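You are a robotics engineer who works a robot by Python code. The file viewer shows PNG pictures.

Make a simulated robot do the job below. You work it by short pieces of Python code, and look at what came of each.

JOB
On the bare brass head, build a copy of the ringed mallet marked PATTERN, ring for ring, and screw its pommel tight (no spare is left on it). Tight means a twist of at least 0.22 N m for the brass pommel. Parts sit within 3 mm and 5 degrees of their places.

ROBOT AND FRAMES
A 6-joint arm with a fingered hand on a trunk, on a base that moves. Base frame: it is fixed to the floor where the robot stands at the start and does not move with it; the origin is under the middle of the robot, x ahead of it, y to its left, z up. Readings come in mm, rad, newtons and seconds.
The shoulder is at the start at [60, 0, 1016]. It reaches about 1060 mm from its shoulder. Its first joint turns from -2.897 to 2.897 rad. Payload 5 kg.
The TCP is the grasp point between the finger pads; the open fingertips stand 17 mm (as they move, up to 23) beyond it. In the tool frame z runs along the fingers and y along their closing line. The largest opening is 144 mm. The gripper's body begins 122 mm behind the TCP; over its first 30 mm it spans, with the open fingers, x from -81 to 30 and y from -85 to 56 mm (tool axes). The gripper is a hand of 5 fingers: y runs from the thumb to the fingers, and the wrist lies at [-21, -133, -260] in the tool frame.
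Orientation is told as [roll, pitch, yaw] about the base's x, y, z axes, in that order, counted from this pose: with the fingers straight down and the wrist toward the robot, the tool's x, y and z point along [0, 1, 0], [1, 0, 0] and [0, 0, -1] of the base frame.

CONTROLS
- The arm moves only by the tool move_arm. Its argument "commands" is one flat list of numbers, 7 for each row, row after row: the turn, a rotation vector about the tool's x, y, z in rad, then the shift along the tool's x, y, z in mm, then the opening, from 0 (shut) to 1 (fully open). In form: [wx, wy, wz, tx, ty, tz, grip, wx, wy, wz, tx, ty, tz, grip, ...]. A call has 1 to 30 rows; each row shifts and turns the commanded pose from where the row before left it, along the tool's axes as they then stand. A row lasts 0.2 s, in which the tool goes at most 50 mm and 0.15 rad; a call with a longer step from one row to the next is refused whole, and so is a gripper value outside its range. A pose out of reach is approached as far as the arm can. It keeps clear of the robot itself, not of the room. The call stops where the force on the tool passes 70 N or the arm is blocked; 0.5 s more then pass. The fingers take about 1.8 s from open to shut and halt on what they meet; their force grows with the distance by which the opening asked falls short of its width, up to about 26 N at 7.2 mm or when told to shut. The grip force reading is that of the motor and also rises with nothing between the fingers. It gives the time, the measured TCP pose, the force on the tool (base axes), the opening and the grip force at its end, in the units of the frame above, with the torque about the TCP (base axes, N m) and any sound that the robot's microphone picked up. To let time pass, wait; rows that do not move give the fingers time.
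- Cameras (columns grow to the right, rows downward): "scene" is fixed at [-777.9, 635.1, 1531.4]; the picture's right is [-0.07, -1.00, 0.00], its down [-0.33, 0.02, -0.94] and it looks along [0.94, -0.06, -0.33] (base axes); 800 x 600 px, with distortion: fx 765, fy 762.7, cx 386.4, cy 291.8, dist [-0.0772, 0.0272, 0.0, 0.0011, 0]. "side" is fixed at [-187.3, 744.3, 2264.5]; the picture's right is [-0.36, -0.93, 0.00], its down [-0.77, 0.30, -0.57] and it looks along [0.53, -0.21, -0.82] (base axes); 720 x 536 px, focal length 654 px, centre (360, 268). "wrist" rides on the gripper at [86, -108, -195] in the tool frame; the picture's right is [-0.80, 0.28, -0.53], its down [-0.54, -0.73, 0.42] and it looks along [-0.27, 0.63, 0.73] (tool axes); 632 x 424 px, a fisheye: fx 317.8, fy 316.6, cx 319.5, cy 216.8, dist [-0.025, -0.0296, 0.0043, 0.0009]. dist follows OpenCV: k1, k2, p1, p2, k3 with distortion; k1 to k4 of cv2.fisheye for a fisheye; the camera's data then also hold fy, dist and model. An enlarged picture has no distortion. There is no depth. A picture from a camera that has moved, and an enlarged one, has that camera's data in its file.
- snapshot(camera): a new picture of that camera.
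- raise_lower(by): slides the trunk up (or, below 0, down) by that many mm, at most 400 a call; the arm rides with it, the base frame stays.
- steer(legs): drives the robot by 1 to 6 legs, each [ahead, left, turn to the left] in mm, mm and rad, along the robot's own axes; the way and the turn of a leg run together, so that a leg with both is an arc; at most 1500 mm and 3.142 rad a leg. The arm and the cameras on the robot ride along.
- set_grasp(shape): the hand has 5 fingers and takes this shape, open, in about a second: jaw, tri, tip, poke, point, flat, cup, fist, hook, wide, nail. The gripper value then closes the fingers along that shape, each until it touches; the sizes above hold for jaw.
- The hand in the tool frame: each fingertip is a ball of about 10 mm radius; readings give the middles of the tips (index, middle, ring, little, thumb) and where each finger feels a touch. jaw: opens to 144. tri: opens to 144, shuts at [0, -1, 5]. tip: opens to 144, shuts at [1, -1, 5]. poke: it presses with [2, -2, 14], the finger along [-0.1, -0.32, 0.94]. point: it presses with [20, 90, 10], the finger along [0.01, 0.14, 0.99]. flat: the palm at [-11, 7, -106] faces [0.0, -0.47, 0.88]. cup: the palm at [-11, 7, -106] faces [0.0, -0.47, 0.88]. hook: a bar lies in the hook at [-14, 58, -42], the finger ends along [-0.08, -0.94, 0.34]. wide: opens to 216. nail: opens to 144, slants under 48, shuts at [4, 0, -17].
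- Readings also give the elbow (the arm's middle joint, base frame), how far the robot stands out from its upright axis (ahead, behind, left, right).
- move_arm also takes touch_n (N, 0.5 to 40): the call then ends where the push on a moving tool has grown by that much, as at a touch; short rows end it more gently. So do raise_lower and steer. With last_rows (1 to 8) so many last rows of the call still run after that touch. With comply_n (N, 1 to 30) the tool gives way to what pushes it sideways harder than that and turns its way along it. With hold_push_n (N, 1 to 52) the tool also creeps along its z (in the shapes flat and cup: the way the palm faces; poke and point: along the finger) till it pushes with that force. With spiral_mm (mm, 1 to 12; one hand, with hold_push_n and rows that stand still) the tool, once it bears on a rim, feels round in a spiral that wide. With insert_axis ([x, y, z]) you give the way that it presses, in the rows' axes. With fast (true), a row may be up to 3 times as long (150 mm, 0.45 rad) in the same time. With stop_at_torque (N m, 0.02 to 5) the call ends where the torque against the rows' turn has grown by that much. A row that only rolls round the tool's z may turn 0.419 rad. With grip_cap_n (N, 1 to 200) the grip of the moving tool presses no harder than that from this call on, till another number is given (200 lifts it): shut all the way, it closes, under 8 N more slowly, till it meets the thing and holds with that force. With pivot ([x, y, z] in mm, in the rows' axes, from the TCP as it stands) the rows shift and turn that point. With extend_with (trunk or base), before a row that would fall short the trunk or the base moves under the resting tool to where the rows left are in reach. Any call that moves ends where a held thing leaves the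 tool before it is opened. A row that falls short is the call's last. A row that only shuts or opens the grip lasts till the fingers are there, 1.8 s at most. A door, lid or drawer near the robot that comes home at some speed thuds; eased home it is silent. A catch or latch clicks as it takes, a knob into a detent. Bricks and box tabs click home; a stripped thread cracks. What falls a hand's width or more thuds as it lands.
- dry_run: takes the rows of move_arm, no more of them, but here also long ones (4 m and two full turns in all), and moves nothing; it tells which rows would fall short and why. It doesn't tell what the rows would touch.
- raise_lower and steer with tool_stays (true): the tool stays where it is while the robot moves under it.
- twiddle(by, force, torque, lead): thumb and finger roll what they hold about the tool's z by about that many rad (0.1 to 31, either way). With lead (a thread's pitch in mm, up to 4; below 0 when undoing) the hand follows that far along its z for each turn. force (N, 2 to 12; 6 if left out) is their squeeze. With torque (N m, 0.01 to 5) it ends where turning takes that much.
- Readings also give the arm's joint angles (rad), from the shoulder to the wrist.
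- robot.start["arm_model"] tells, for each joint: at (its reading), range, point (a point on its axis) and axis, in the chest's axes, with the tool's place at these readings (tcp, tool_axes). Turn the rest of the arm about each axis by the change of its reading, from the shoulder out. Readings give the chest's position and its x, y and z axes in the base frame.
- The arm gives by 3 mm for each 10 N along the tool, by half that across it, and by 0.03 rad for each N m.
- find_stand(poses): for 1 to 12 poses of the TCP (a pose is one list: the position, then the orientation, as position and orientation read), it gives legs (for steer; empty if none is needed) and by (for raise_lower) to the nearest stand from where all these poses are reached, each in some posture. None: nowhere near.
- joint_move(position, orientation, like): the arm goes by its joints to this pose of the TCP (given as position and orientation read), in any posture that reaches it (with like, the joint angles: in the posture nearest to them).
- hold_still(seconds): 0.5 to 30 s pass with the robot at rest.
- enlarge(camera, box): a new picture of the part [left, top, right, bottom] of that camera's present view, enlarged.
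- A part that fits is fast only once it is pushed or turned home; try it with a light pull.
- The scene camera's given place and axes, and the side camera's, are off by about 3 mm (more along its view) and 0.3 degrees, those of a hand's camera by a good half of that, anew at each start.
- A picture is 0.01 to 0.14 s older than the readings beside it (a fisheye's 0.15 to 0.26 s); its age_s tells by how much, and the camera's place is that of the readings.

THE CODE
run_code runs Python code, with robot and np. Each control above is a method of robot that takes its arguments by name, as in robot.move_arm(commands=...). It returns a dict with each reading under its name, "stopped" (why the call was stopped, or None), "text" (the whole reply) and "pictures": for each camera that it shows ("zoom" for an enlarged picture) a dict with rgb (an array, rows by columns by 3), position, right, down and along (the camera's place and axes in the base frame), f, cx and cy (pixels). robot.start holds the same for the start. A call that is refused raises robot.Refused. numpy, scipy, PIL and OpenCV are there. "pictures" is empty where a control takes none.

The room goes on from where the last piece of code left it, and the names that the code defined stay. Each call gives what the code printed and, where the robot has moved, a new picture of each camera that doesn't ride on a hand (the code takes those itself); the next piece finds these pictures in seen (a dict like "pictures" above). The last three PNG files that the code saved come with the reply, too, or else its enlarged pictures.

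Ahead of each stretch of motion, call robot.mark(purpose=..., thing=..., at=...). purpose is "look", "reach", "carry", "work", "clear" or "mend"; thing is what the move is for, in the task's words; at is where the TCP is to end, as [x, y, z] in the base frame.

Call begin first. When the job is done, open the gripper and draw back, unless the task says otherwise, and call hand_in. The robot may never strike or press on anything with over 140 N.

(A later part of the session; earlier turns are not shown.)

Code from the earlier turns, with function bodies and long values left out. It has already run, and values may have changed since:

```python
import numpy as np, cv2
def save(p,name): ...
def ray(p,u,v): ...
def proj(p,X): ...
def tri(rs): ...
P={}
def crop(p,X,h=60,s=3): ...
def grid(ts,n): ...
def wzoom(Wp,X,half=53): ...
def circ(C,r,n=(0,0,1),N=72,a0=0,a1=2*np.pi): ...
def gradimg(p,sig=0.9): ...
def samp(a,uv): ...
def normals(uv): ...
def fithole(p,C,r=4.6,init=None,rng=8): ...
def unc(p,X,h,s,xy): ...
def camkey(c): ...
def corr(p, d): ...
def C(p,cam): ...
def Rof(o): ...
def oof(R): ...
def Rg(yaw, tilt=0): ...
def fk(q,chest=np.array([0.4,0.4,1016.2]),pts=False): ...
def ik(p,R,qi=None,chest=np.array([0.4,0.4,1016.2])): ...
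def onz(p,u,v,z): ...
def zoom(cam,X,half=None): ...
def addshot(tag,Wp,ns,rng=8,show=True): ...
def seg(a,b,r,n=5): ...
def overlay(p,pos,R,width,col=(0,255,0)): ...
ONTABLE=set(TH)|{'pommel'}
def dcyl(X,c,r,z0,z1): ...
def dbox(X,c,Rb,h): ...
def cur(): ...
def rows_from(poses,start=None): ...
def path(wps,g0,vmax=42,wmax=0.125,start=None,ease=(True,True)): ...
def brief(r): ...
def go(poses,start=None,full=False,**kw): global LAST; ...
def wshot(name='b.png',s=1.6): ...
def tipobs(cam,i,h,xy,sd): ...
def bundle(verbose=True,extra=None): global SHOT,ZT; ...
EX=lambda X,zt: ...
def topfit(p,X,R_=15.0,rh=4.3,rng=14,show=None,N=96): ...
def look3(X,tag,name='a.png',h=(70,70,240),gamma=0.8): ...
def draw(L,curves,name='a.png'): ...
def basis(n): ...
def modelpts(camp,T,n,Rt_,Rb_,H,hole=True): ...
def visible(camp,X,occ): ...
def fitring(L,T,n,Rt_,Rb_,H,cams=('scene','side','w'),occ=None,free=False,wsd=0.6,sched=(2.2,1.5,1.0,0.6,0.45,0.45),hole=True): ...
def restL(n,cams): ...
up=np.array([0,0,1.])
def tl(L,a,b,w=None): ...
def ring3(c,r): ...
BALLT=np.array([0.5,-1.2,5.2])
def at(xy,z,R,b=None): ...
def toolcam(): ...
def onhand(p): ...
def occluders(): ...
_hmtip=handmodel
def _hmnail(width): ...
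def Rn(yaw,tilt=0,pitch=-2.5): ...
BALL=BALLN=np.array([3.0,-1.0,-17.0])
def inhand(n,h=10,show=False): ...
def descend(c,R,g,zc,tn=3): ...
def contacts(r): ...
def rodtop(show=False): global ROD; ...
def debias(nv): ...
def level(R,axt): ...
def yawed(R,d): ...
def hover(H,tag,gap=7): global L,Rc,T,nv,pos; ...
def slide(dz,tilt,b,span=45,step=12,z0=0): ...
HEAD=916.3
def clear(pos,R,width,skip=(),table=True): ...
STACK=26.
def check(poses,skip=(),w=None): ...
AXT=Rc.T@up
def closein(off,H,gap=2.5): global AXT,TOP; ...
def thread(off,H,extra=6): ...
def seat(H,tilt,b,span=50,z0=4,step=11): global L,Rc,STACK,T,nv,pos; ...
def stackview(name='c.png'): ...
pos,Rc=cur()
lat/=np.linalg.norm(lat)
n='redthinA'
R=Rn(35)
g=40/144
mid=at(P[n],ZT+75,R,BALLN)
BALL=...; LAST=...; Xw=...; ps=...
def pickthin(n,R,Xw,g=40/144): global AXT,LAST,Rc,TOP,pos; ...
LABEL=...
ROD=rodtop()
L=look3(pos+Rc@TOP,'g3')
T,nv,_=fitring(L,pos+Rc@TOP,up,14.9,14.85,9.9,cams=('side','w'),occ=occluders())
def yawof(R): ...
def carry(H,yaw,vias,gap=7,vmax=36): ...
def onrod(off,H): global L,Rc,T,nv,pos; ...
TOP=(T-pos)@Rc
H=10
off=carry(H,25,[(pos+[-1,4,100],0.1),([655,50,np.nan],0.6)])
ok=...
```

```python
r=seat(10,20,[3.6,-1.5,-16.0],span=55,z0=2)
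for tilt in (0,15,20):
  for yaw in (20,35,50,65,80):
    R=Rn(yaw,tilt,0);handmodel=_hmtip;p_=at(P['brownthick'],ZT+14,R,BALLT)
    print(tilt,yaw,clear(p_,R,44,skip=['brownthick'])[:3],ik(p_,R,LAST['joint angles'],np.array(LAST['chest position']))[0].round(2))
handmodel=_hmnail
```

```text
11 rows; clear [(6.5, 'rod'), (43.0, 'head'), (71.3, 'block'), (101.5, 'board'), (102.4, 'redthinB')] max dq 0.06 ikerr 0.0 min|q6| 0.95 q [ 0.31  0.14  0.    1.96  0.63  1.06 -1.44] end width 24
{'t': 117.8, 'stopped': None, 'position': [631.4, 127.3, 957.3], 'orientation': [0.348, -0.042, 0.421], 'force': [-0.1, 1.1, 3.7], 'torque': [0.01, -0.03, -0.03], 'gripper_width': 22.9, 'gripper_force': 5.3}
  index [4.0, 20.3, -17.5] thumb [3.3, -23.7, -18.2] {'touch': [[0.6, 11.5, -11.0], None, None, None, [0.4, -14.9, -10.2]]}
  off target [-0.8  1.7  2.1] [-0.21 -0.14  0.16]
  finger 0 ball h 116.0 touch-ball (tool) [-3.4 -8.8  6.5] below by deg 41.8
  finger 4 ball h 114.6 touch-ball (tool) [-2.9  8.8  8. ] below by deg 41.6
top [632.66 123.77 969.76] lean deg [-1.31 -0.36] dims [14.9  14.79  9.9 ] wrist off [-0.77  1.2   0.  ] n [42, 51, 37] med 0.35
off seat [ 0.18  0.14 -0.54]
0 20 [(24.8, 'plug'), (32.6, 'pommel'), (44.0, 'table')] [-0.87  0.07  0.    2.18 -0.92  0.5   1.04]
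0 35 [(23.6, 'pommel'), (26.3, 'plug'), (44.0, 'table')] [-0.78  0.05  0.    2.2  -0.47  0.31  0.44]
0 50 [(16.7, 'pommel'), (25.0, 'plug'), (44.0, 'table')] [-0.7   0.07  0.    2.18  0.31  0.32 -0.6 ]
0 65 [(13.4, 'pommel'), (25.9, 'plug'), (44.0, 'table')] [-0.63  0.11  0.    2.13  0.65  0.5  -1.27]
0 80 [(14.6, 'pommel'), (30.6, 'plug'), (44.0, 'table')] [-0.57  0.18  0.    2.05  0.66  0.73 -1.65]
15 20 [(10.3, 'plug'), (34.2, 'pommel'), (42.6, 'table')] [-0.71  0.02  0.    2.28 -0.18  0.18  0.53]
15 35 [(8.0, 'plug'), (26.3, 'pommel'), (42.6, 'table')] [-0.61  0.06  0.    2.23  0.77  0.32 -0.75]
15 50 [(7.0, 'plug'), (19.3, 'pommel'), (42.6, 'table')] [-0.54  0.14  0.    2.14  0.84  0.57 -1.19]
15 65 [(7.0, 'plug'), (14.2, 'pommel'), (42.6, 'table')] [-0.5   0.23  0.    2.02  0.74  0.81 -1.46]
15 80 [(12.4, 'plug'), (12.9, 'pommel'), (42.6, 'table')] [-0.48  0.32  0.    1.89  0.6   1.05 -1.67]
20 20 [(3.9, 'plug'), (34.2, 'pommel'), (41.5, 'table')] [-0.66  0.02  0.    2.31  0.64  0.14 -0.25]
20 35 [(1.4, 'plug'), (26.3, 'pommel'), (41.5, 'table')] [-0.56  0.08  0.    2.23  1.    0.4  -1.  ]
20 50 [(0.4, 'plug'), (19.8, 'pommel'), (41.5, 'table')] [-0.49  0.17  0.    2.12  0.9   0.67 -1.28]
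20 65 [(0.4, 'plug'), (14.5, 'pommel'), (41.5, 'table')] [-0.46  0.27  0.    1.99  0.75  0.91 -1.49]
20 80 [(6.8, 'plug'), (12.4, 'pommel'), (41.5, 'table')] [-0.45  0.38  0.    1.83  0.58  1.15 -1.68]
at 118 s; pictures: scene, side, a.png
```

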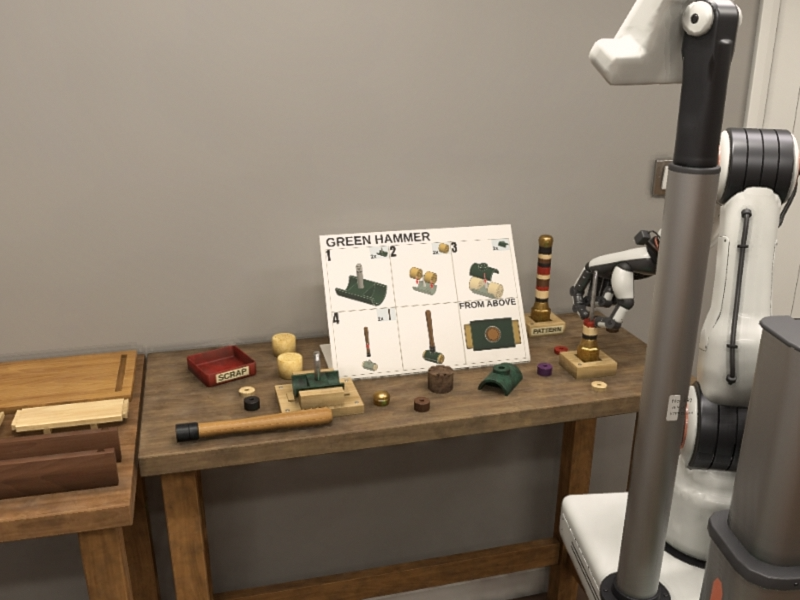

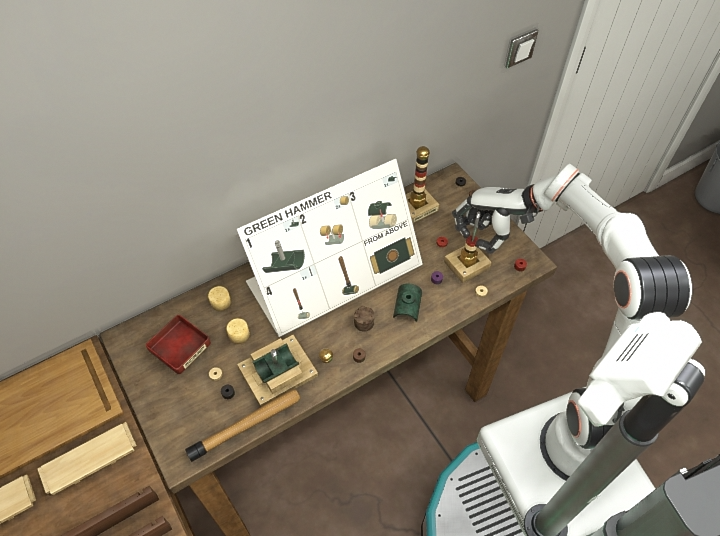

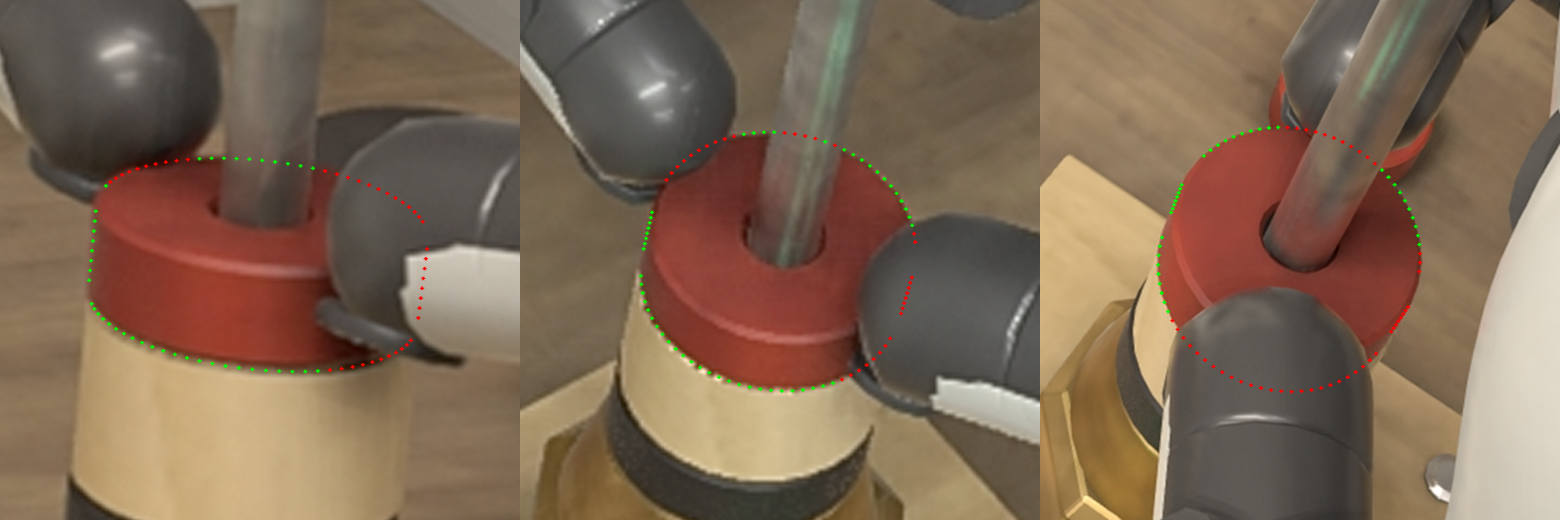

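```python
handmodel=_hmnail
for n_,hs,yaws in [('brownthick',13,range(0,121,15)),('creamthinA',10.5,range(-30,121,15)),('redthick',13,range(0,61,15)),('blackA',10.5,range(-45,31,15)),('brownthin',10.5,range(-30,46,15)),('creamthinB',10.5,range(0,136,15)),('blackthick',13,range(0,136,15))]:
    print(n_)
    for yaw in yaws:
        R=Rn(yaw);p_=at(P[n_],ZT+hs,R,BALLN);q,e=ik(p_,R,LAST['joint angles'],np.array(LAST['chest position']))
        print('  ',yaw,clear(p_,R,42,skip=[n_,'table'])[:3],q.round(2),round(e))
```

```text
brownthick
   0 [(7.3, 'plug'), (21.2, 'table'), (45.6, 'pommel')] [-0.98  0.16  0.    2.15  2.33 -0.78 -1.19] 0
   15 [(4.4, 'plug'), (21.2, 'table'), (36.5, 'pommel')] [-0.91  0.11  0.    2.22  2.21 -0.52 -1.47] 0
   30 [(5.5, 'plug'), (21.2, 'table'), (22.2, 'pommel')] [-0.82  0.08  0.    2.25  2.28 -0.27 -1.93] 0
   45 [(3.1, 'plug'), (6.3, 'pommel'), (21.2, 'table')] [-0.72  0.09  0.    2.25  0.3   0.15 -0.42] 0
   60 [(-5.7, 'pommel'), (2.5, 'plug'), (21.2, 'table')] [-0.63  0.12  0.    2.2   0.91  0.36 -1.39] 0
   75 [(-8.5, 'pommel'), (7.9, 'plug'), (21.2, 'table')] [-0.57  0.19  0.    2.12  0.87  0.61 -1.74] 0
   90 [(0.5, 'pommel'), (20.1, 'plug'), (21.2, 'table')] [-0.53  0.26  0.    2.01  0.74  0.85 -1.97] 0
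   105 [(14.7, 'pommel'), (21.2, 'table'), (22.4, 'plug')] [-0.51  0.35  0.    1.89  0.59  1.08 -2.18] 0
   120 [(7.2, 'plug'), (17.5, 'pommel'), (21.2, 'table')] [-0.51  0.44  0.    1.75  0.43  1.31 -2.37] 0
creamthinA
   -30 [(-9.8, 'block'), (4.8, 'head'), (13.8, 'stack')] [-0.23 -0.13  0.    2.49 -1.27  0.59  1.54] 0
   -15 [(-14.5, 'block'), (-11.3, 'head'), (-2.3, 'stack')] [-0.12 -0.17  0.    2.53 -1.16  0.31  1.29] 0
   0 [(-19.4, 'block'), (-16.5, 'head'), (-7.5, 'stack')] [ 0.01 -0.17  0.    2.53  0.04  0.11 -0.1 ] 0
   15 [(-20.0, 'block'), (-4.5, 'head'), (4.5, 'stack')] [ 0.13 -0.13  0.    2.49  1.01  0.32 -1.46] 0
   30 [(-17.6, 'block'), (-0.6, 'head'), (8.3, 'stack')] [ 0.21 -0.06  0.    2.42  0.97  0.58 -1.82] 0
   45 [(-9.1, 'head'), (-7.2, 'stack'), (-4.5, 'block')] [ 0.27  0.03  0.    2.33  0.83  0.81 -2.06] 0
   60 [(-17.3, 'stack'), (-11.2, 'head'), (-6.3, 'rod')] [ 0.29  0.12  0.    2.22  0.66  1.02 -2.26] 0
   75 [(-9.8, 'stack'), (-9.4, 'head'), (1.2, 'rod')] [ 0.28  0.21  0.    2.1   0.49  1.22 -2.44] 0
   90 [(-5.3, 'head'), (-4.4, 'stack'), (3.9, 'rod')] [ 0.26  0.29  0.    1.98  0.33  1.4  -2.62] 0
   105 [(0.6, 'rod'), (1.8, 'stack'), (6.2, 'head')] [ 0.22  0.37  0.    1.87  0.16  1.57 -2.8 ] 0
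   120 [(-7.7, 'rod'), (7.5, 'stack'), (10.0, 'block')] [ 0.17  0.44  0.    1.77 -0.01  1.73 -3.  ] 0
redthick
   0 [(21.2, 'table'), (65.9, 'block'), (88.0, 'head')] [ 0.39 -0.01  0.    2.36  0.97  0.32 -1.42] 0
   15 [(21.2, 'table'), (53.5, 'block'), (71.8, 'head')] [ 0.46  0.05  0.    2.29  0.93  0.58 -1.77] 0
   30 [(21.2, 'table'), (36.9, 'block'), (54.4, 'head')] [ 0.51  0.13  0.    2.19  0.8   0.82 -2.01] 0
   45 [(21.2, 'table'), (22.9, 'block'), (40.2, 'head')] [ 0.53  0.22  0.    2.07  0.64  1.04 -2.21] 0
   60 [(11.5, 'block'), (21.2, 'table'), (32.4, 'head')] [ 0.53  0.31  0.    1.95  0.47  1.25 -2.4 ] 0
blackA
   -45 [(-18.5, 'pattern'), (-9.3, 'ppommel'), (18.7, 'table')] [ 0.02  0.81  0.    1.17  2.68 -0.89 -1.73] 0
   -30 [(-6.8, 'pattern'), (-4.5, 'ppommel'), (12.3, 'brownthin')] [ 0.07  0.76  0.    1.25 -0.72  0.65  0.67] 0
   -15 [(-0.0, 'brownthin'), (18.7, 'table'), (31.2, 'ppommel')] [ 0.13  0.74  0.    1.28 -0.33  0.52  0.15] 0
   0 [(-6.2, 'brownthin'), (18.7, 'table'), (69.4, 'ppommel')] [ 0.18  0.76  0.    1.24  0.12  0.54 -0.51] 0
   15 [(-6.7, 'brownthin'), (18.7, 'table'), (102.6, 'pblock')] [ 0.23  0.82  0.    1.14  0.36  0.72 -1.04] 0
   30 [(-3.6, 'brownthin'), (18.7, 'table'), (87.8, 'pblock')] [ 0.27  0.92  0.    0.97  0.39  0.99 -1.4 ] 0
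brownthin
   -30 [(17.1, 'blackA'), (18.7, 'table'), (39.3, 'rod')] [ 0.1   0.6   0.    1.52 -0.76  0.53  0.77] 0
   -15 [(6.1, 'blackA'), (18.7, 'table'), (63.2, 'rod')] [ 0.16  0.59  0.    1.53 -0.29  0.39  0.16] 0
   0 [(-3.3, 'blackA'), (18.7, 'table'), (71.1, 'rod')] [ 0.22  0.61  0.    1.5   0.27  0.44 -0.65] 0
   15 [(-4.8, 'blackA'), (18.7, 'table'), (77.3, 'rod')] [ 0.28  0.66  0.    1.41  0.5   0.64 -1.19] 0
   30 [(-3.4, 'blackA'), (18.7, 'table'), (83.0, 'pblock')] [ 0.31  0.75  0.    1.27  0.51  0.9  -1.53] 0
   45 [(5.8, 'blackA'), (18.7, 'table'), (67.3, 'pblock')] [ 0.34  0.86  0.    1.08  0.42  1.18 -1.79] 0
creamthinB
   0 [(-13.7, 'blackthick'), (15.3, 'vice'), (18.7, 'table')] [-1.14  1.15  0.    0.57  2.86 -1.4  -1.42] 3
   15 [(-14.2, 'blackthick'), (18.7, 'table'), (22.0, 'vice')] [-1.1   1.    0.    0.83  2.79 -1.08 -1.72] 0
   30 [(-8.8, 'blackthick'), (15.1, 'jig'), (18.7, 'table')] [-1.06  0.92  0.    0.97  2.83 -0.82 -2.09] 0
   45 [(1.5, 'jig'), (5.2, 'blackthick'), (18.7, 'table')] [-1.03  0.85  0.    1.12  2.86 -0.57 -2.43] 19
   60 [(-9.3, 'jig'), (15.6, 'vice'), (16.2, 'blackthick')] [-0.95  0.91  0.    0.99 -0.05  0.65 -0.34] 0
   75 [(-12.7, 'jig'), (8.2, 'vice'), (18.7, 'table')] [-0.9   0.97  0.    0.88  0.2   0.8  -0.86] 0
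   90 [(-7.3, 'jig'), (9.8, 'vice'), (18.7, 'table')] [-0.86  1.1   0.    0.65  0.26  1.07 -1.23] 0
   105 [(8.4, 'jig'), (18.7, 'table'), (21.1, 'vice')] [-0.84  1.34  0.    0.21  0.19  1.44 -1.51] 10
   120 [(12.4, 'board'), (18.7, 'table'), (20.7, 'jig')] [-0.82  1.35  0.    0.21  0.21  1.56 -1.8 ] 36
   135 [(12.2, 'board'), (18.7, 'table'), (25.7, 'blackthick')] [-0.82  1.35  0.    0.21  0.18  1.7  -2.08] 63
blackthick
   0 [(-2.9, 'vice'), (-0.9, 'creamthinB'), (20.1, 'jig')] [-1.2   0.96  0.    0.89  2.79 -1.32 -1.3 ] 0
   15 [(-3.4, 'creamthinB'), (1.0, 'vice'), (20.5, 'jig')] [-1.16  0.85  0.    1.09  2.7  -1.02 -1.59] 0
   30 [(-1.6, 'creamthinB'), (6.4, 'vice'), (9.9, 'jig')] [-1.12  0.78  0.    1.21  2.71 -0.76 -1.94] 0
   45 [(-3.4, 'jig'), (5.2, 'creamthinB'), (16.5, 'vice')] [-1.07  0.74  0.    1.28  2.86 -0.56 -2.4 ] 5
   60 [(-10.2, 'jig'), (10.2, 'vice'), (15.7, 'creamthinB')] [-1.01  0.75  0.    1.25 -0.07  0.52 -0.22] 0
   75 [(-11.2, 'jig'), (2.7, 'vice'), (21.2, 'table')] [-0.95  0.8   0.    1.18  0.27  0.64 -0.82] 0
   90 [(-11.8, 'jig'), (-1.4, 'vice'), (21.2, 'table')] [-0.91  0.88  0.    1.04  0.38  0.87 -1.24] 0
   105 [(-11.8, 'jig'), (-1.5, 'vice'), (21.2, 'table')] [-0.88  1.01  0.    0.8   0.35  1.17 -1.55] 0
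   120 [(-10.3, 'jig'), (2.6, 'vice'), (21.2, 'table')] [-0.86  1.34  0.    0.21  0.16  1.65 -1.78] 1
   135 [(-10.1, 'jig'), (10.7, 'vice'), (21.2, 'table')] [-0.86  1.34  0.    0.21  0.14  1.78 -2.06] 28
at 118 s; pictures: none, as the robot has not moved
```

```python
pos,Rc=cur();lat=Rc[:,0]*[1,1,0];lat/=np.linalg.norm(lat)
n='brownthick';R=Rn(55,10,-1);g=42/144
mid=at(P[n],ZT+115,R,BALLT)
robot.mark(purpose='clear',thing='thin red ring (3rd ring) on the rod',at=[float(x) for x in mid])
p0=pos+[0,0,1]
ps=[(p0,Rc,0.30)]*2+path([(pos-lat*6+[0,0,60],Rn(25,15),0.31),(pos-lat*4+[-4,0,135],Rn(28,10),0.31),(np.array([575,235,1105.]),Rn(38,10),0.31),(mid,R,0.7)],0.3,vmax=40,start=(p0,Rc))
print(clear(mid,R,144)[:3])
if check(ps,skip=['stack'])>3:
    r=go(ps)
    robot.mark(purpose='reach',thing=LABEL[n],at=[float(x) for x in at(P[n],ZT+13,R,BALLT)])
    r=robot.set_grasp(shape='tip');LAST=r
    handmodel=_hmtip;BALL=BALLT
    ps=path([(at(P[n],ZT+80,R),R,g),(at(P[n],ZT+40,R),R,g)],g,vmax=13)
    if check(ps+[(at(P[n],ZT+13,R),R,g)],skip=[n])>4:
        r=go(ps);Xw=inhand(n);stackview();ROD=rodtop()
```

```text
[(80.3, 'pommel'), (86.8, 'vice'), (100.2, 'jig')]
19 rows; clear [(7.8, 'rod'), (45.4, 'head'), (73.7, 'block'), (80.1, 'pommel'), (95.0, 'board')] max dq 0.09 ikerr 0.0 min|q6| 0.75 q [-0.57 -0.01  0.    2.02  0.45  0.75 -0.96] end width 101
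{'t': 123.5, 'stopped': None, 'position': [489.0, 483.5, 977.5], 'orientation': [0.174, -0.02, 0.953], 'force': [-0.1, -0.5, -0.8], 'torque': [-0.05, -0.04, -0.02], 'gripper_width': 99.6, 'gripper_force': 0.0}
  index [0.1, 60.1, 5.9] thumb [-0.9, -61.7, 3.7] {}
  off target [ 2.1 -0.3 -2.5] [ 0.11 -0.12 -0.22]
9 rows; clear [(12.3, 'plug'), (17.6, 'pommel'), (41.7, 'table'), (75.4, 'jig'), (76.1, 'board')] max dq 0.11 ikerr 0.0 min|q6| 0.54 q [-0.57  0.12  0.    2.15  0.81  0.54 -1.25] end width 42
{'t': 127.1, 'stopped': None, 'position': [485.6, 484.0, 906.4], 'orientation': [0.174, -0.017, 0.952], 'force': [-0.4, 0.4, -0.4], 'torque': [0.0, -0.01, 0.02], 'gripper_width': 43.1, 'gripper_force': 0.0}
  index [0.5, 29.6, 5.7] thumb [0.0, -33.0, 3.7] {}
  off target [-1.3  0.2  1.4] [-0.03 -0.02 -0.28]
seen [483.4 487.2 877.9] vs [485.1 483.7 877.9] 4.37 0.5
  rod scene [-2.  -0.4] 0.98  rod side [-1.6 -0. ] 0.98  shift [0.27 0.58] res [0.21]
at 127 s; pictures: scene, side, b.png, c.png
```

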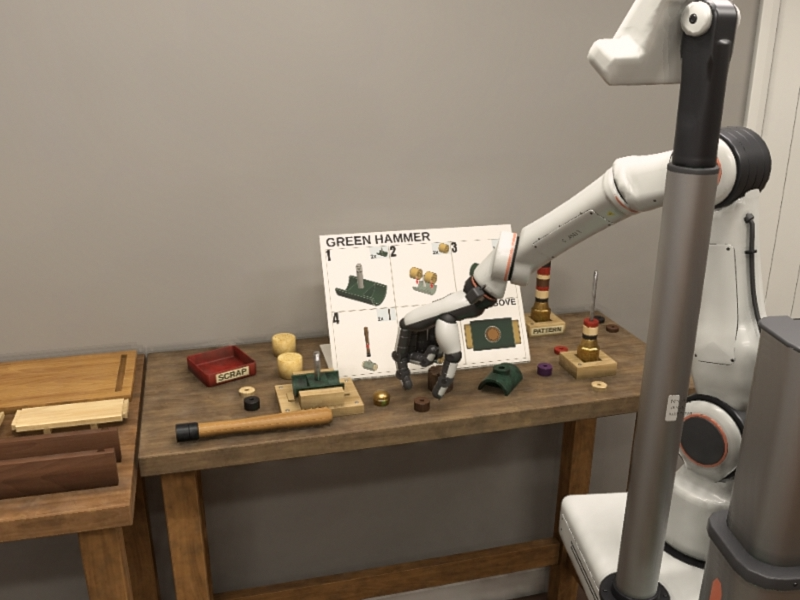

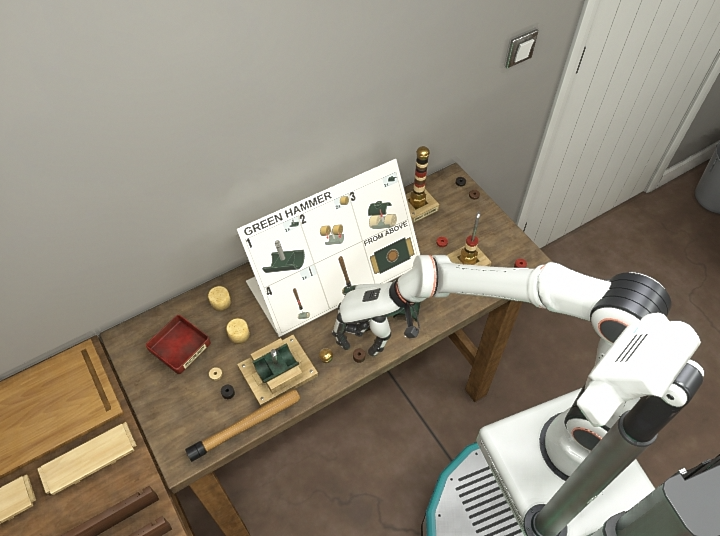

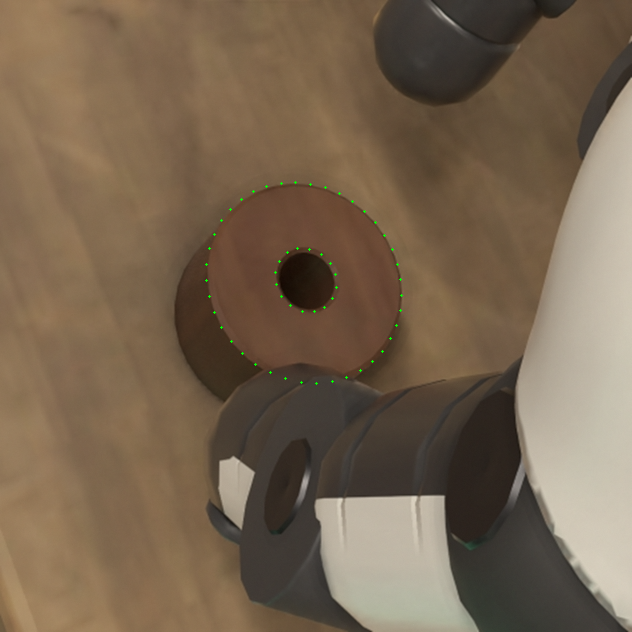

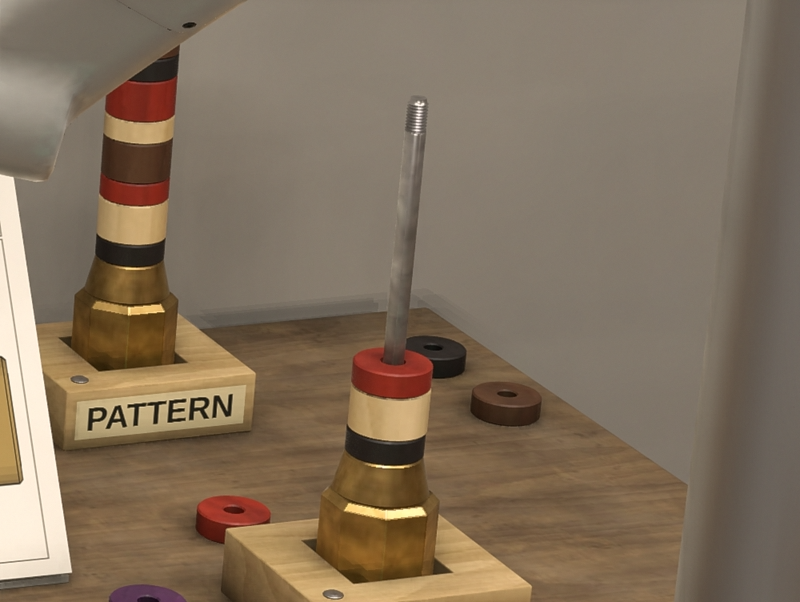

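```python
def pickthick(n,R,Xw,g,cap=8,zc=13):
    global LAST,TOP,AXT,pos,Rc
    P[n]=0.85*Xw+0.15*P[n]
    r=descend(P[n],R,g,zc,tn=2.5);contacts(r)
    pos,Rc=cur();hb=(pos+Rc@BALL)[2]-ZT
    X2=inhand(n);d=(X2-(pos+Rc@BALL));lat=Rc[:,0]*[1,1,0];lat/=np.linalg.norm(lat);dl=d@lat;print('ball h',round(hb,1),'lateral',round(dl,1))
    if hb>16.5: return False
    rows=[(pos+lat*dl*0.8+[0,0,0.3],Rc,g)] if abs(dl)>1.8 else []
    last=rows[-1][0] if rows else pos
    r=go(rows+[(last,Rc,0.0)],grip_cap_n=cap);a=contacts(r)
    X2=inhand(n);pos,Rc=cur();TOP=(X2-pos)@Rc;AXT=Rc.T@up;print('top in tool',TOP.round(1))
    return None not in a
ok=pickthick(n,R,Xw,g);print(ok)
```

```text
{'t': 129.4, 'stopped': "stopped in row 7: the force on the tool changed by as much as was asked; the commanded pose now lies on the row's line, as far along as the tool got", 'position': [485.5, 487.5, 879.5], 'orientation': [0.174, -0.015, 0.96], 'force': [-0.5, -1.0, 0.7], 'torque': [-0.02, 0.03, 0.02], 'gripper_width': 43.0, 'gripper_force': 0.0}
  index [1.1, 31.4, 6.0] thumb [0.3, -32.5, 4.4] {'touch': [None, None, None, None, [-7.7, -35.2, 16.7]]}
  off target [0.1 0.7 7. ] [-0.12  0.05  0.18]
  no touch 0
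  finger 4 ball h 14.8 touch-ball (tool) [-8.  -2.7 12.3] below by deg 65.2
seen [483.7 488.1 877.9] vs [483.6 486.7 877.9] 4.37 0.46
ball h 14.5 lateral 0.5
{'t': 130.9, 'stopped': None, 'position': [485.0, 487.6, 879.5], 'orientation': [0.174, -0.017, 0.96], 'force': [0.4, -0.7, 0.0], 'torque': [0.02, 0.0, 0.04], 'gripper_width': 25.9, 'gripper_force': 7.7}
  index [1.9, 21.1, 5.4] thumb [-0.3, -24.2, 4.3] {'touch': [[0.0, 12.6, 5.1], None, None, None, [0.6, -15.0, 3.6]]}
  off target [-0.5  0.1  0. ] [ 0.09 -0.07 -0.  ]
  finger 0 ball h 15.0 touch-ball (tool) [-1.9 -8.5 -0.3] below by deg 1.2
  finger 4 ball h 14.9 touch-ball (tool) [ 0.9  9.2 -0.7] below by deg -6.2
seen [487.2 489.5 877.9] vs [483.6 486.7 877.9] 4.37 0.45
top in tool [-1.   2.8  1.5]
True
at 131 s; pictures: scene, side, b.png
```

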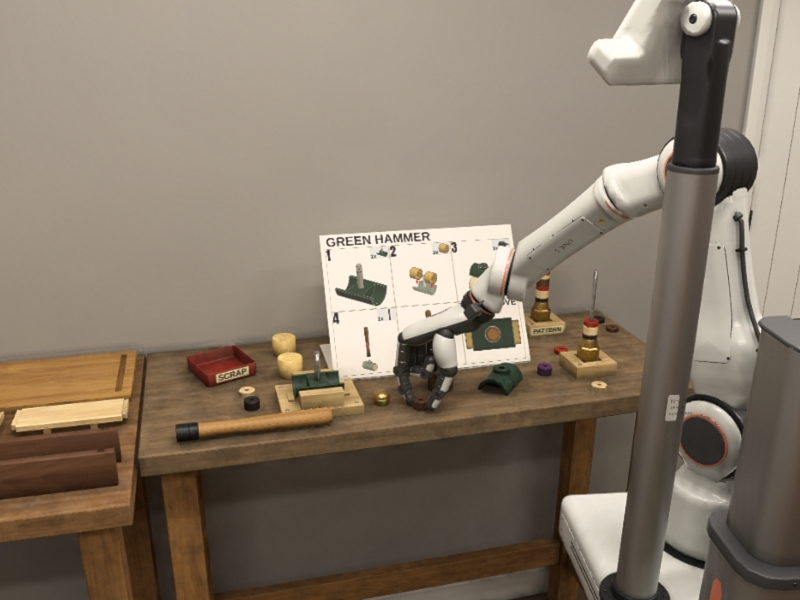

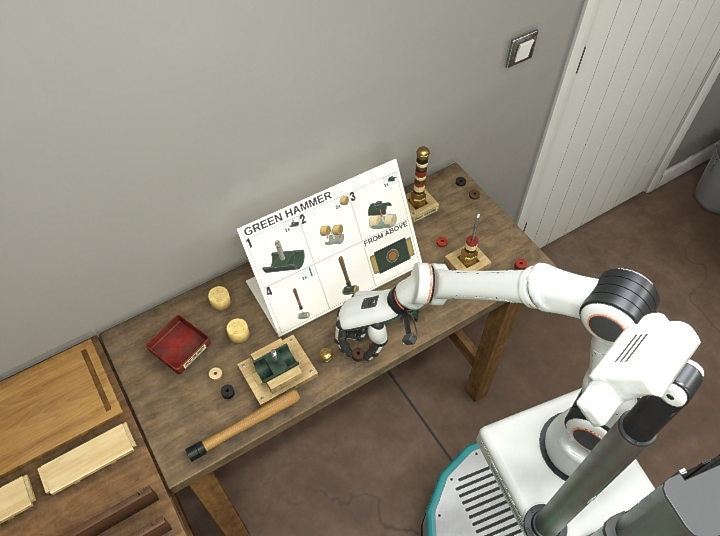

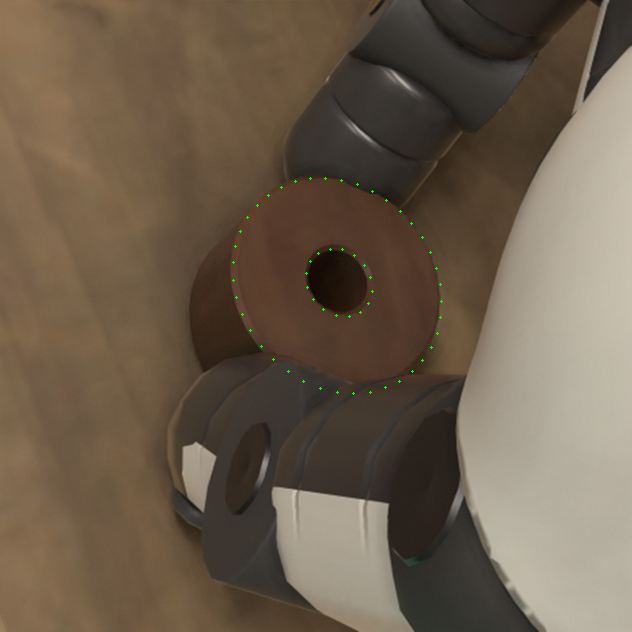

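```python
H=18
L=look3(P[n]-[0,0,6],'g3');T,nv,_=fitring(L,P[n]+[2,-1,0],up,14.9,14.8,17.9,occ=occluders(),wsd=3,sched=(3,2.2,1.5,1,.6,.45));print((T-pos)@Rc)
```

```text
top [488.12 485.15 879.02] lean deg [-1.54 -1.26] dims [14.92 14.8  18.86] wrist off [-2.52  2.26 -0.44] n [78, 83, 66] med 0.5
[-3.98655161 -0.2248845  -0.21552787]
at 131 s; pictures: a.png
```

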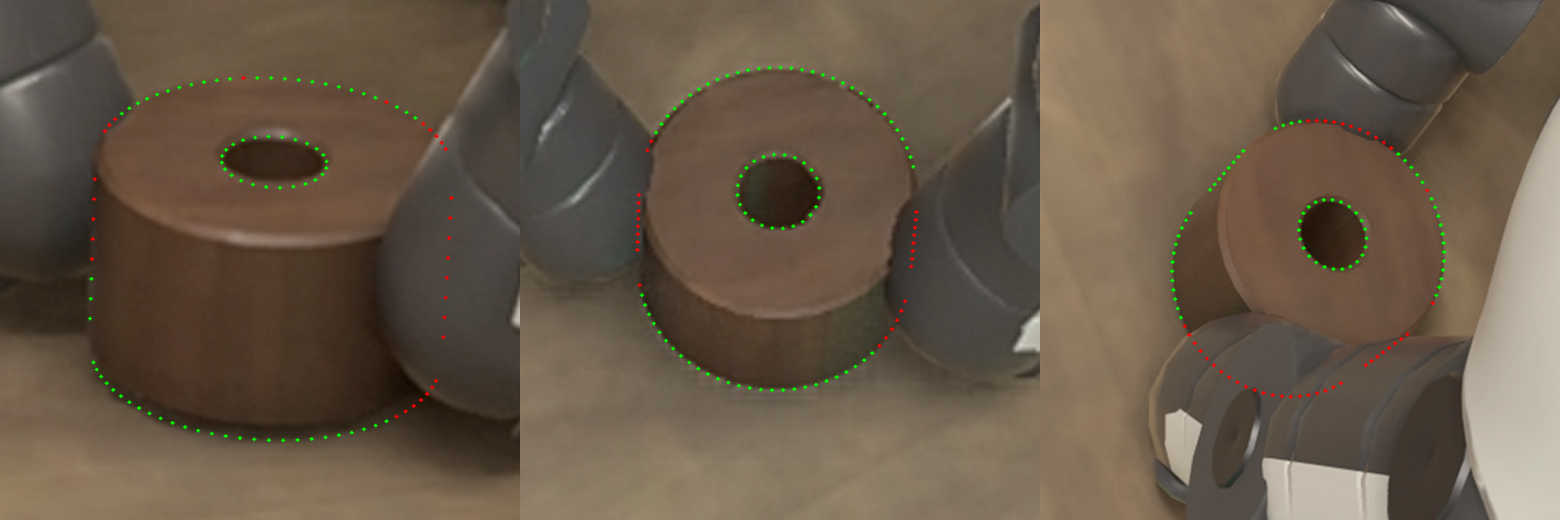

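```python
TOP=np.array([-1.0,0.8,0.5]);AXT=Rc.T@debias(nv);ONTABLE.discard(n)
robot.mark(purpose='carry',thing=LABEL[n]+' onto the rod',at=[float(x) for x in [*ROD[:2],HEAD+STACK+H]])
off=carry(H,25,[(pos+[0,0,25],0.0),(pos+[10,-35,130],0.12),([585,220,np.nan],0.75)],gap=8,vmax=42)
if off is not None: ok=onrod(off,H);print(ok)
```

```text
part-rod 8.0
15 rows; clear [(17.3, 'rod'), (19.1, 'plug'), (22.5, 'pommel'), (48.5, 'table'), (77.8, 'jig')] max dq 0.12 ikerr 0.0 min|q6| 0.56 q [ 0.22 -0.02  0.    1.72  0.22  1.25 -1.13] end width 24
{'t': 134.5, 'stopped': None, 'position': [632.7, 124.9, 1100.9], 'orientation': [0.171, 0.01, 0.441], 'force': [-0.1, 0.3, -0.2], 'torque': [0.0, 0.02, -0.01], 'gripper_width': 25.4, 'gripper_force': 7.8}
  index [1.9, 21.1, 5.4] thumb [-0.3, -24.2, 4.3] {'touch': [[-0.6, 12.9, 5.3], None, None, None, [1.1, -15.2, 3.4]]}
  off target [ 1.3  0.7 -1.9] [-0.01  0.01  0.27]
  finger 0 ball h 235.8 touch-ball (tool) [-2.5 -8.2 -0.1] below by deg 1.6
  finger 4 ball h 236.9 touch-ball (tool) [ 1.4  9.  -0.9] below by deg -6.5
top [ 634.79  121.96 1101.18] lean deg [-0.81 -0.11] dims [14.9 14.8 17.9] wrist off [-1.01  0.22  0.01] n [70, 80, 61] med 0.45
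rod - ring bottom [-2.32  1.64 -7.02]
{'t': 135.3, 'stopped': None, 'position': [630.8, 123.8, 1096.9], 'orientation': [0.169, 0.008, 0.441], 'force': [-0.3, 0.9, -0.6], 'torque': [0.0, 0.0, 0.0], 'gripper_width': 25.4, 'gripper_force': 8.3}
  index [1.9, 21.1, 5.4] thumb [-0.3, -24.2, 4.3] {'touch': [[-0.8, 13.4, 4.8], None, None, None, [1.0, -14.7, 4.5]]}
  off target [ 0.4 -2.8  0.5] [-0.05 -0.15  0.  ]
top [ 632.75  123.48 1097.04] lean deg [-0.83  0.07] dims [14.9 14.8 17.9] wrist off [-0.18 -0.41 -0.  ] n [72, 80, 67] med 0.45
rod - ring bottom [-0.28  0.18 -2.89]
{'t': 137.2, 'stopped': None, 'position': [629.4, 123.9, 1070.0], 'orientation': [0.171, 0.008, 0.443], 'force': [0.5, 0.0, -0.5], 'torque': [0.02, 0.05, 0.0], 'gripper_width': 25.4, 'gripper_force': 8.3}
  index [1.9, 21.1, 5.4] thumb [-0.3, -24.2, 4.3] {'touch': [[-0.5, 12.6, 4.7], None, None, None, [0.1, -14.5, 4.2]]}
  off target [-1.1 -0.1 -0. ] [0.1  0.05 0.11]
  finger 0 ball h 204.9 touch-ball (tool) [-2.4 -8.5 -0.7] below by deg -2.3
  finger 4 ball h 206.0 touch-ball (tool) [ 0.4  9.7 -0.1] below by deg -0.5
top [ 632.26  123.29 1070.31] lean deg [-1.04 -0.33] dims [14.9 14.8 17.9] wrist off [-0.09  1.96  0.25] n [44, 56, 46] med 0.39
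top-rod [-0.2 -0.4 -5.8] in tool [-1.7  2.3 -0.6] [-3.4  0.6 -0.9]
True
at 137 s; pictures: scene, side, a.png
```

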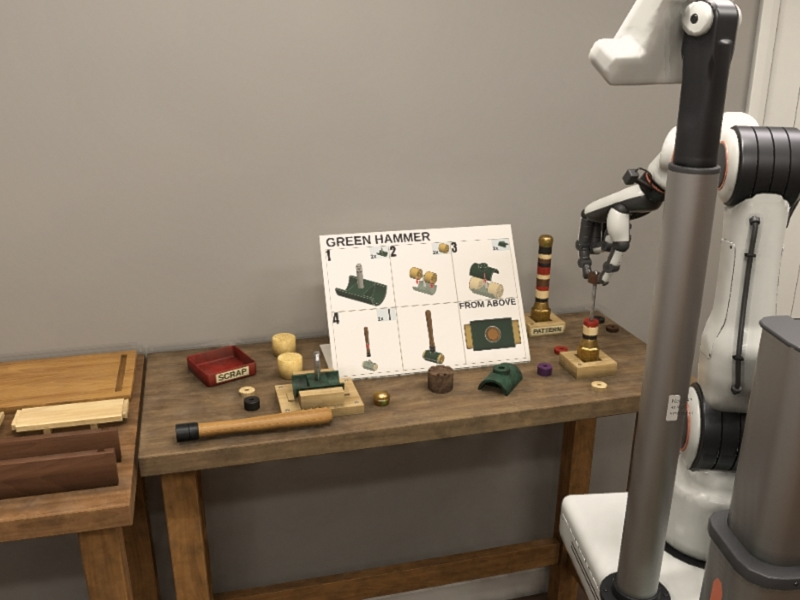

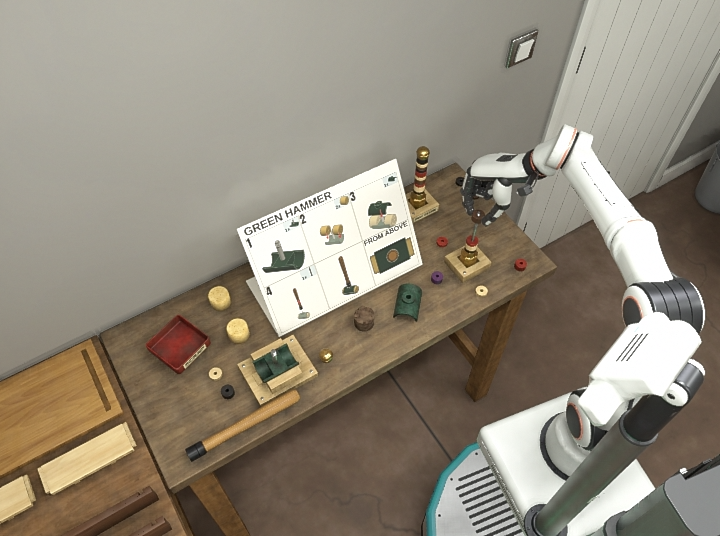

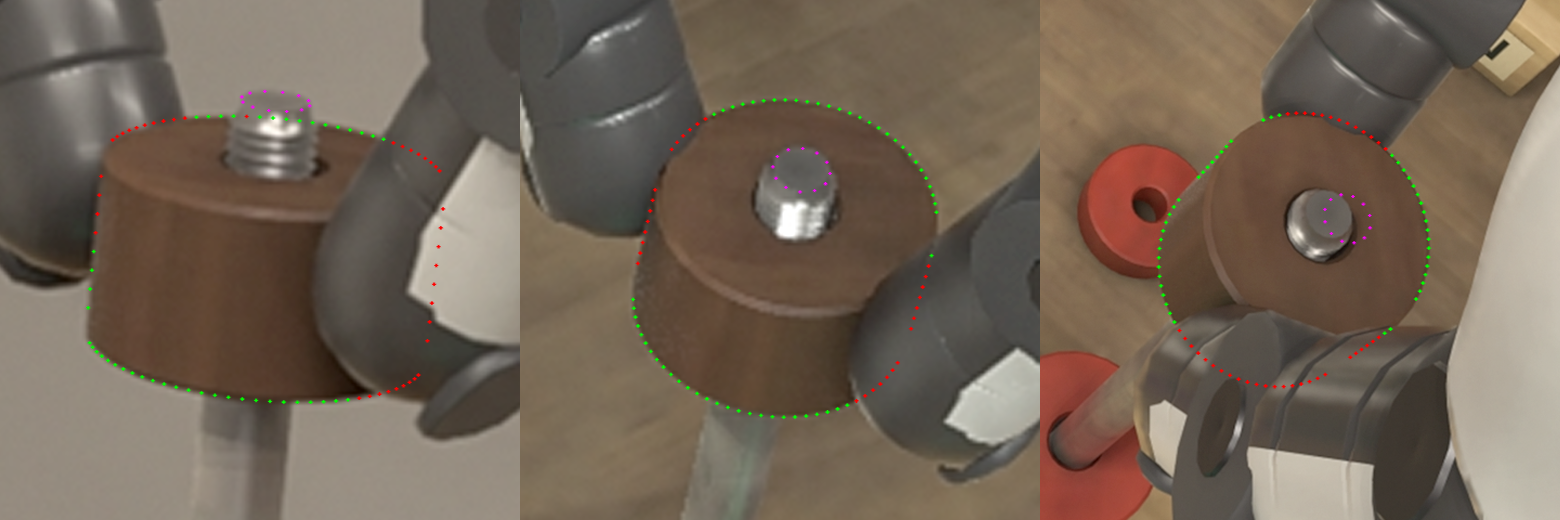

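```python
r=seat(18,2,[0.5,-1.5,5.0],span=40,z0=0)
handmodel=_hmnail
for yaw in [-100,-90,-80,-70,-60,-50,-40]:
    R=Rn(yaw);p_=at(P['creamthinA'],ZT+10.5,R,BALLN);q,e=ik(p_,R,[-0.3,0,0,2.3,-1.2,1.2,2],np.array(LAST['chest position']))
    print('  ',yaw,clear(p_,R,42,skip=['creamthinA'],table=False)[:4],q.round(2),round(e))
handmodel=_hmtip
```

```text
10 rows; clear [(5.1, 'rod'), (56.5, 'head'), (84.8, 'block'), (114.5, 'creamthinA'), (117.4, 'purple')] max dq 0.02 ikerr 0.0 min|q6| 1.02 q [ 0.24  0.05  0.    1.93  0.44  1.02 -1.28] end width 24
{'t': 139.6, 'stopped': None, 'position': [630.1, 124.5, 987.6], 'orientation': [0.205, 0.013, 0.445], 'force': [1.0, 1.7, 0.7], 'torque': [0.0, -0.03, 0.03], 'gripper_width': 25.1, 'gripper_force': 7.9}
  index [1.9, 21.1, 5.4] thumb [-0.3, -24.2, 4.3] {'touch': [[0.1, 13.4, 5.2], None, None, None, [0.9, -14.8, 4.0]]}
  off target [ 0.6  0.8 -0.5] [-0.17  0.24  0.1 ]
  finger 0 ball h 122.5 touch-ball (tool) [-1.8 -7.7 -0.2] below by deg 0.5
  finger 4 ball h 123.7 touch-ball (tool) [ 1.2  9.4 -0.3] below by deg -2.5
top [632.72 123.34 987.86] lean deg [-1.17  0.41] dims [14.9  15.01 17.9 ] wrist off [-1.89 -0.22  0.04] n [44, 53, 35] med 0.67
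off seat [ 0.24 -0.33 -0.44]
   -100 [(27.1, 'block'), (47.1, 'stack'), (47.2, 'purple'), (54.6, 'head')] [-0.36  0.27  0.    2.01 -1.06  1.56  1.94] 0
   -90 [(32.6, 'block'), (48.5, 'redthick'), (49.2, 'stack'), (57.1, 'purple')] [-0.37  0.21  0.    2.09 -1.1   1.45  1.9 ] 0
   -80 [(37.8, 'block'), (45.3, 'redthick'), (47.7, 'stack'), (54.7, 'head')] [-0.38  0.15  0.    2.17 -1.13  1.33  1.85] 0
   -70 [(26.6, 'block'), (43.9, 'stack'), (45.8, 'redthick'), (46.9, 'head')] [-0.38  0.09  0.    2.25 -1.17  1.2   1.81] 0
   -60 [(16.0, 'block'), (37.6, 'head'), (38.6, 'stack'), (49.6, 'rod')] [-0.36  0.03  0.    2.32 -1.21  1.06  1.76] 0
   -50 [(6.6, 'block'), (27.4, 'head'), (33.7, 'stack'), (44.7, 'rod')] [-0.33 -0.03  0.    2.39 -1.24  0.92  1.7 ] 0
   -40 [(-2.1, 'block'), (16.5, 'head'), (25.5, 'stack'), (36.5, 'rod')] [-0.29 -0.08  0.    2.44 -1.26  0.76  1.63] 0
at 140 s; pictures: scene, side, a.png
```

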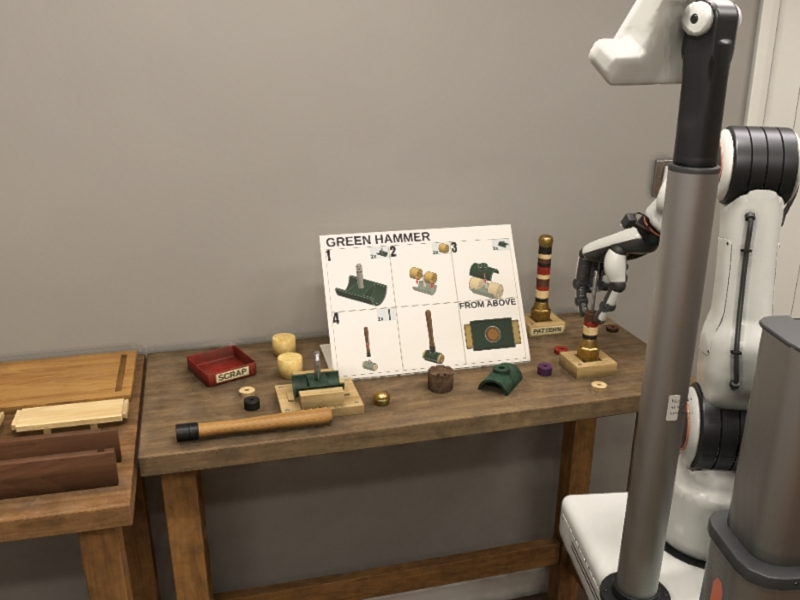

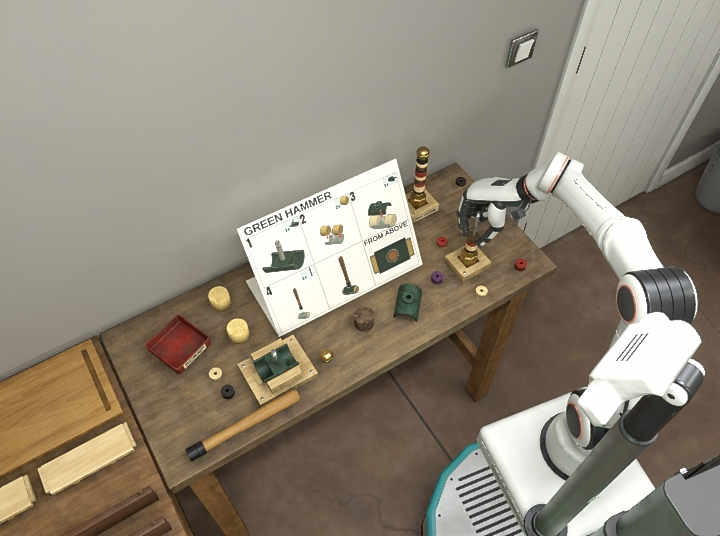

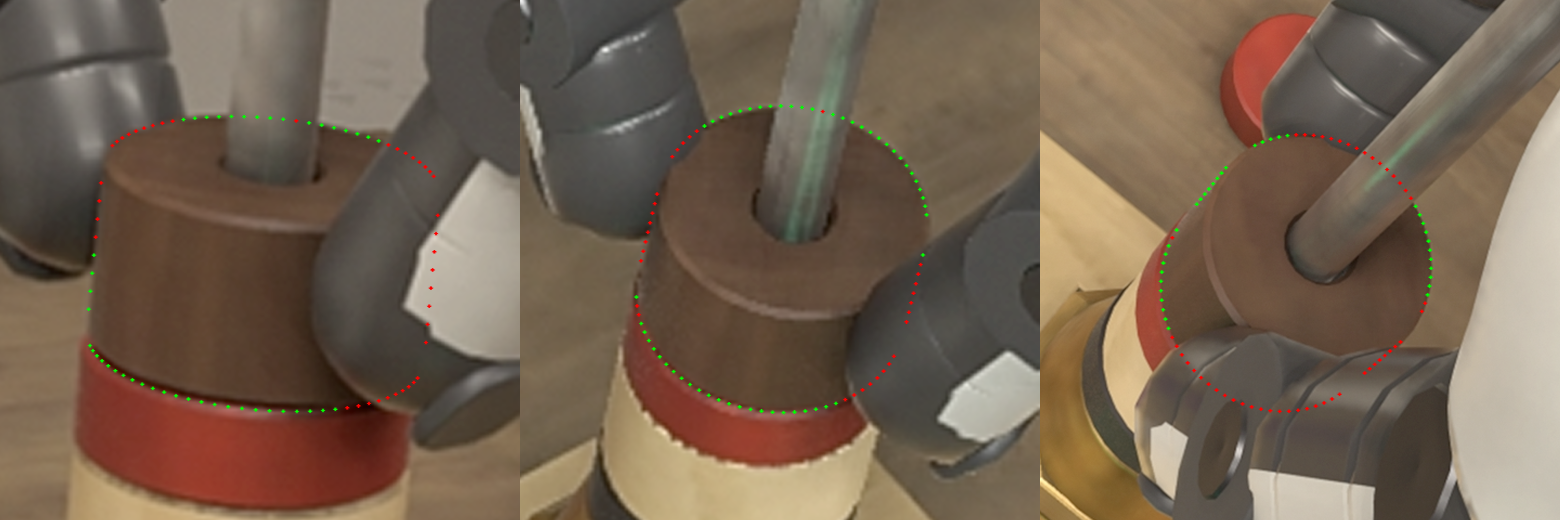

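```python
pos,Rc=cur();lat=Rc[:,0]*[1,1,0];lat/=np.linalg.norm(lat)
n='creamthinA';R=Rn(-63);g=40/144
mid=at(P[n],ZT+78,R,BALLN)
robot.mark(purpose='clear',thing=LABEL['brownthick']+' on the rod',at=[float(x) for x in mid])
ps=[(pos,Rc,0.31)]*2+path([(pos-lat*42+[-4,0,4],Rn(17,9),0.33),(np.array([598,62,985.]),Rn(-22,4),0.4),(np.array([550,95,955.]),Rn(-52,0),0.55),(mid,R,0.7)],0.31,vmax=36,wmax=0.135)
print(clear(mid,R,144)[:3])
if check(ps,skip=['stack'])>3:
    r=go(ps)
    robot.mark(purpose='reach',thing=LABEL[n],at=[float(x) for x in at(P[n],ZT+10,R,BALLN)])
    r=robot.set_grasp(shape='nail');LAST=r
    handmodel=_hmnail;BALL=BALLN
    ps=path([(at(P[n],ZT+28,R),R,g)],g,vmax=9)
    if check(ps+[(at(P[n],ZT+10,R),R,g)],skip=[n])>3:
        r=go(ps);Xw=inhand(n);stackview();ROD=rodtop()
```

```text
[(33.8, 'block'), (47.4, 'redthick'), (48.8, 'stack')]
16 rows; clear [(6.5, 'rod'), (34.4, 'block'), (48.7, 'head'), (50.7, 'creamthinA'), (61.7, 'redthick')] max dq 0.39 ikerr 0.0 min|q6| 0.54 q [-0.37 -0.07  0.    2.23 -1.16  1.26  1.56] end width 101
{'t': 144.3, 'stopped': None, 'position': [540.2, 125.1, 921.5], 'orientation': [0.002, -0.041, -1.103], 'force': [0.4, 0.8, -1.0], 'torque': [0.02, 0.01, 0.02], 'gripper_width': 100.7, 'gripper_force': 0.0}
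  index [0.1, 60.2, 6.8] thumb [-0.2, -62.0, 4.1] {}
  off target [-0.8  0.3  0.5] [ 0.19 -0.03 -0.19]
9 rows; clear [(18.2, 'table'), (19.1, 'block'), (40.2, 'head'), (40.2, 'stack'), (48.6, 'redthick')] max dq 0.06 ikerr 0.0 min|q6| 1.1 q [-0.37  0.05  0.    2.3  -1.2   1.1   1.77] end width 40
{'t': 147.7, 'stopped': None, 'position': [542.0, 126.5, 870.3], 'orientation': [0.0, -0.041, -1.107], 'force': [1.7, 0.3, -0.3], 'torque': [-0.01, 0.0, -0.03], 'gripper_width': 44.1, 'gripper_force': 0.1}
  index [2.9, 28.9, -15.6] thumb [1.9, -32.8, -14.8] {}
  off target [ 1.   1.7 -0.7] [ 0.13  0.07 -0.43]
seen [542.6 126.9 869.9] vs [542.9 127.7 869.9] 4.75 0.38
  rod scene [-2.2  6.8] 0.49  rod side [-1.6 -0. ] 0.98  shift [-0.98  1.02] res [6.39]
at 148 s; pictures: scene, side, b.png, c.png
```

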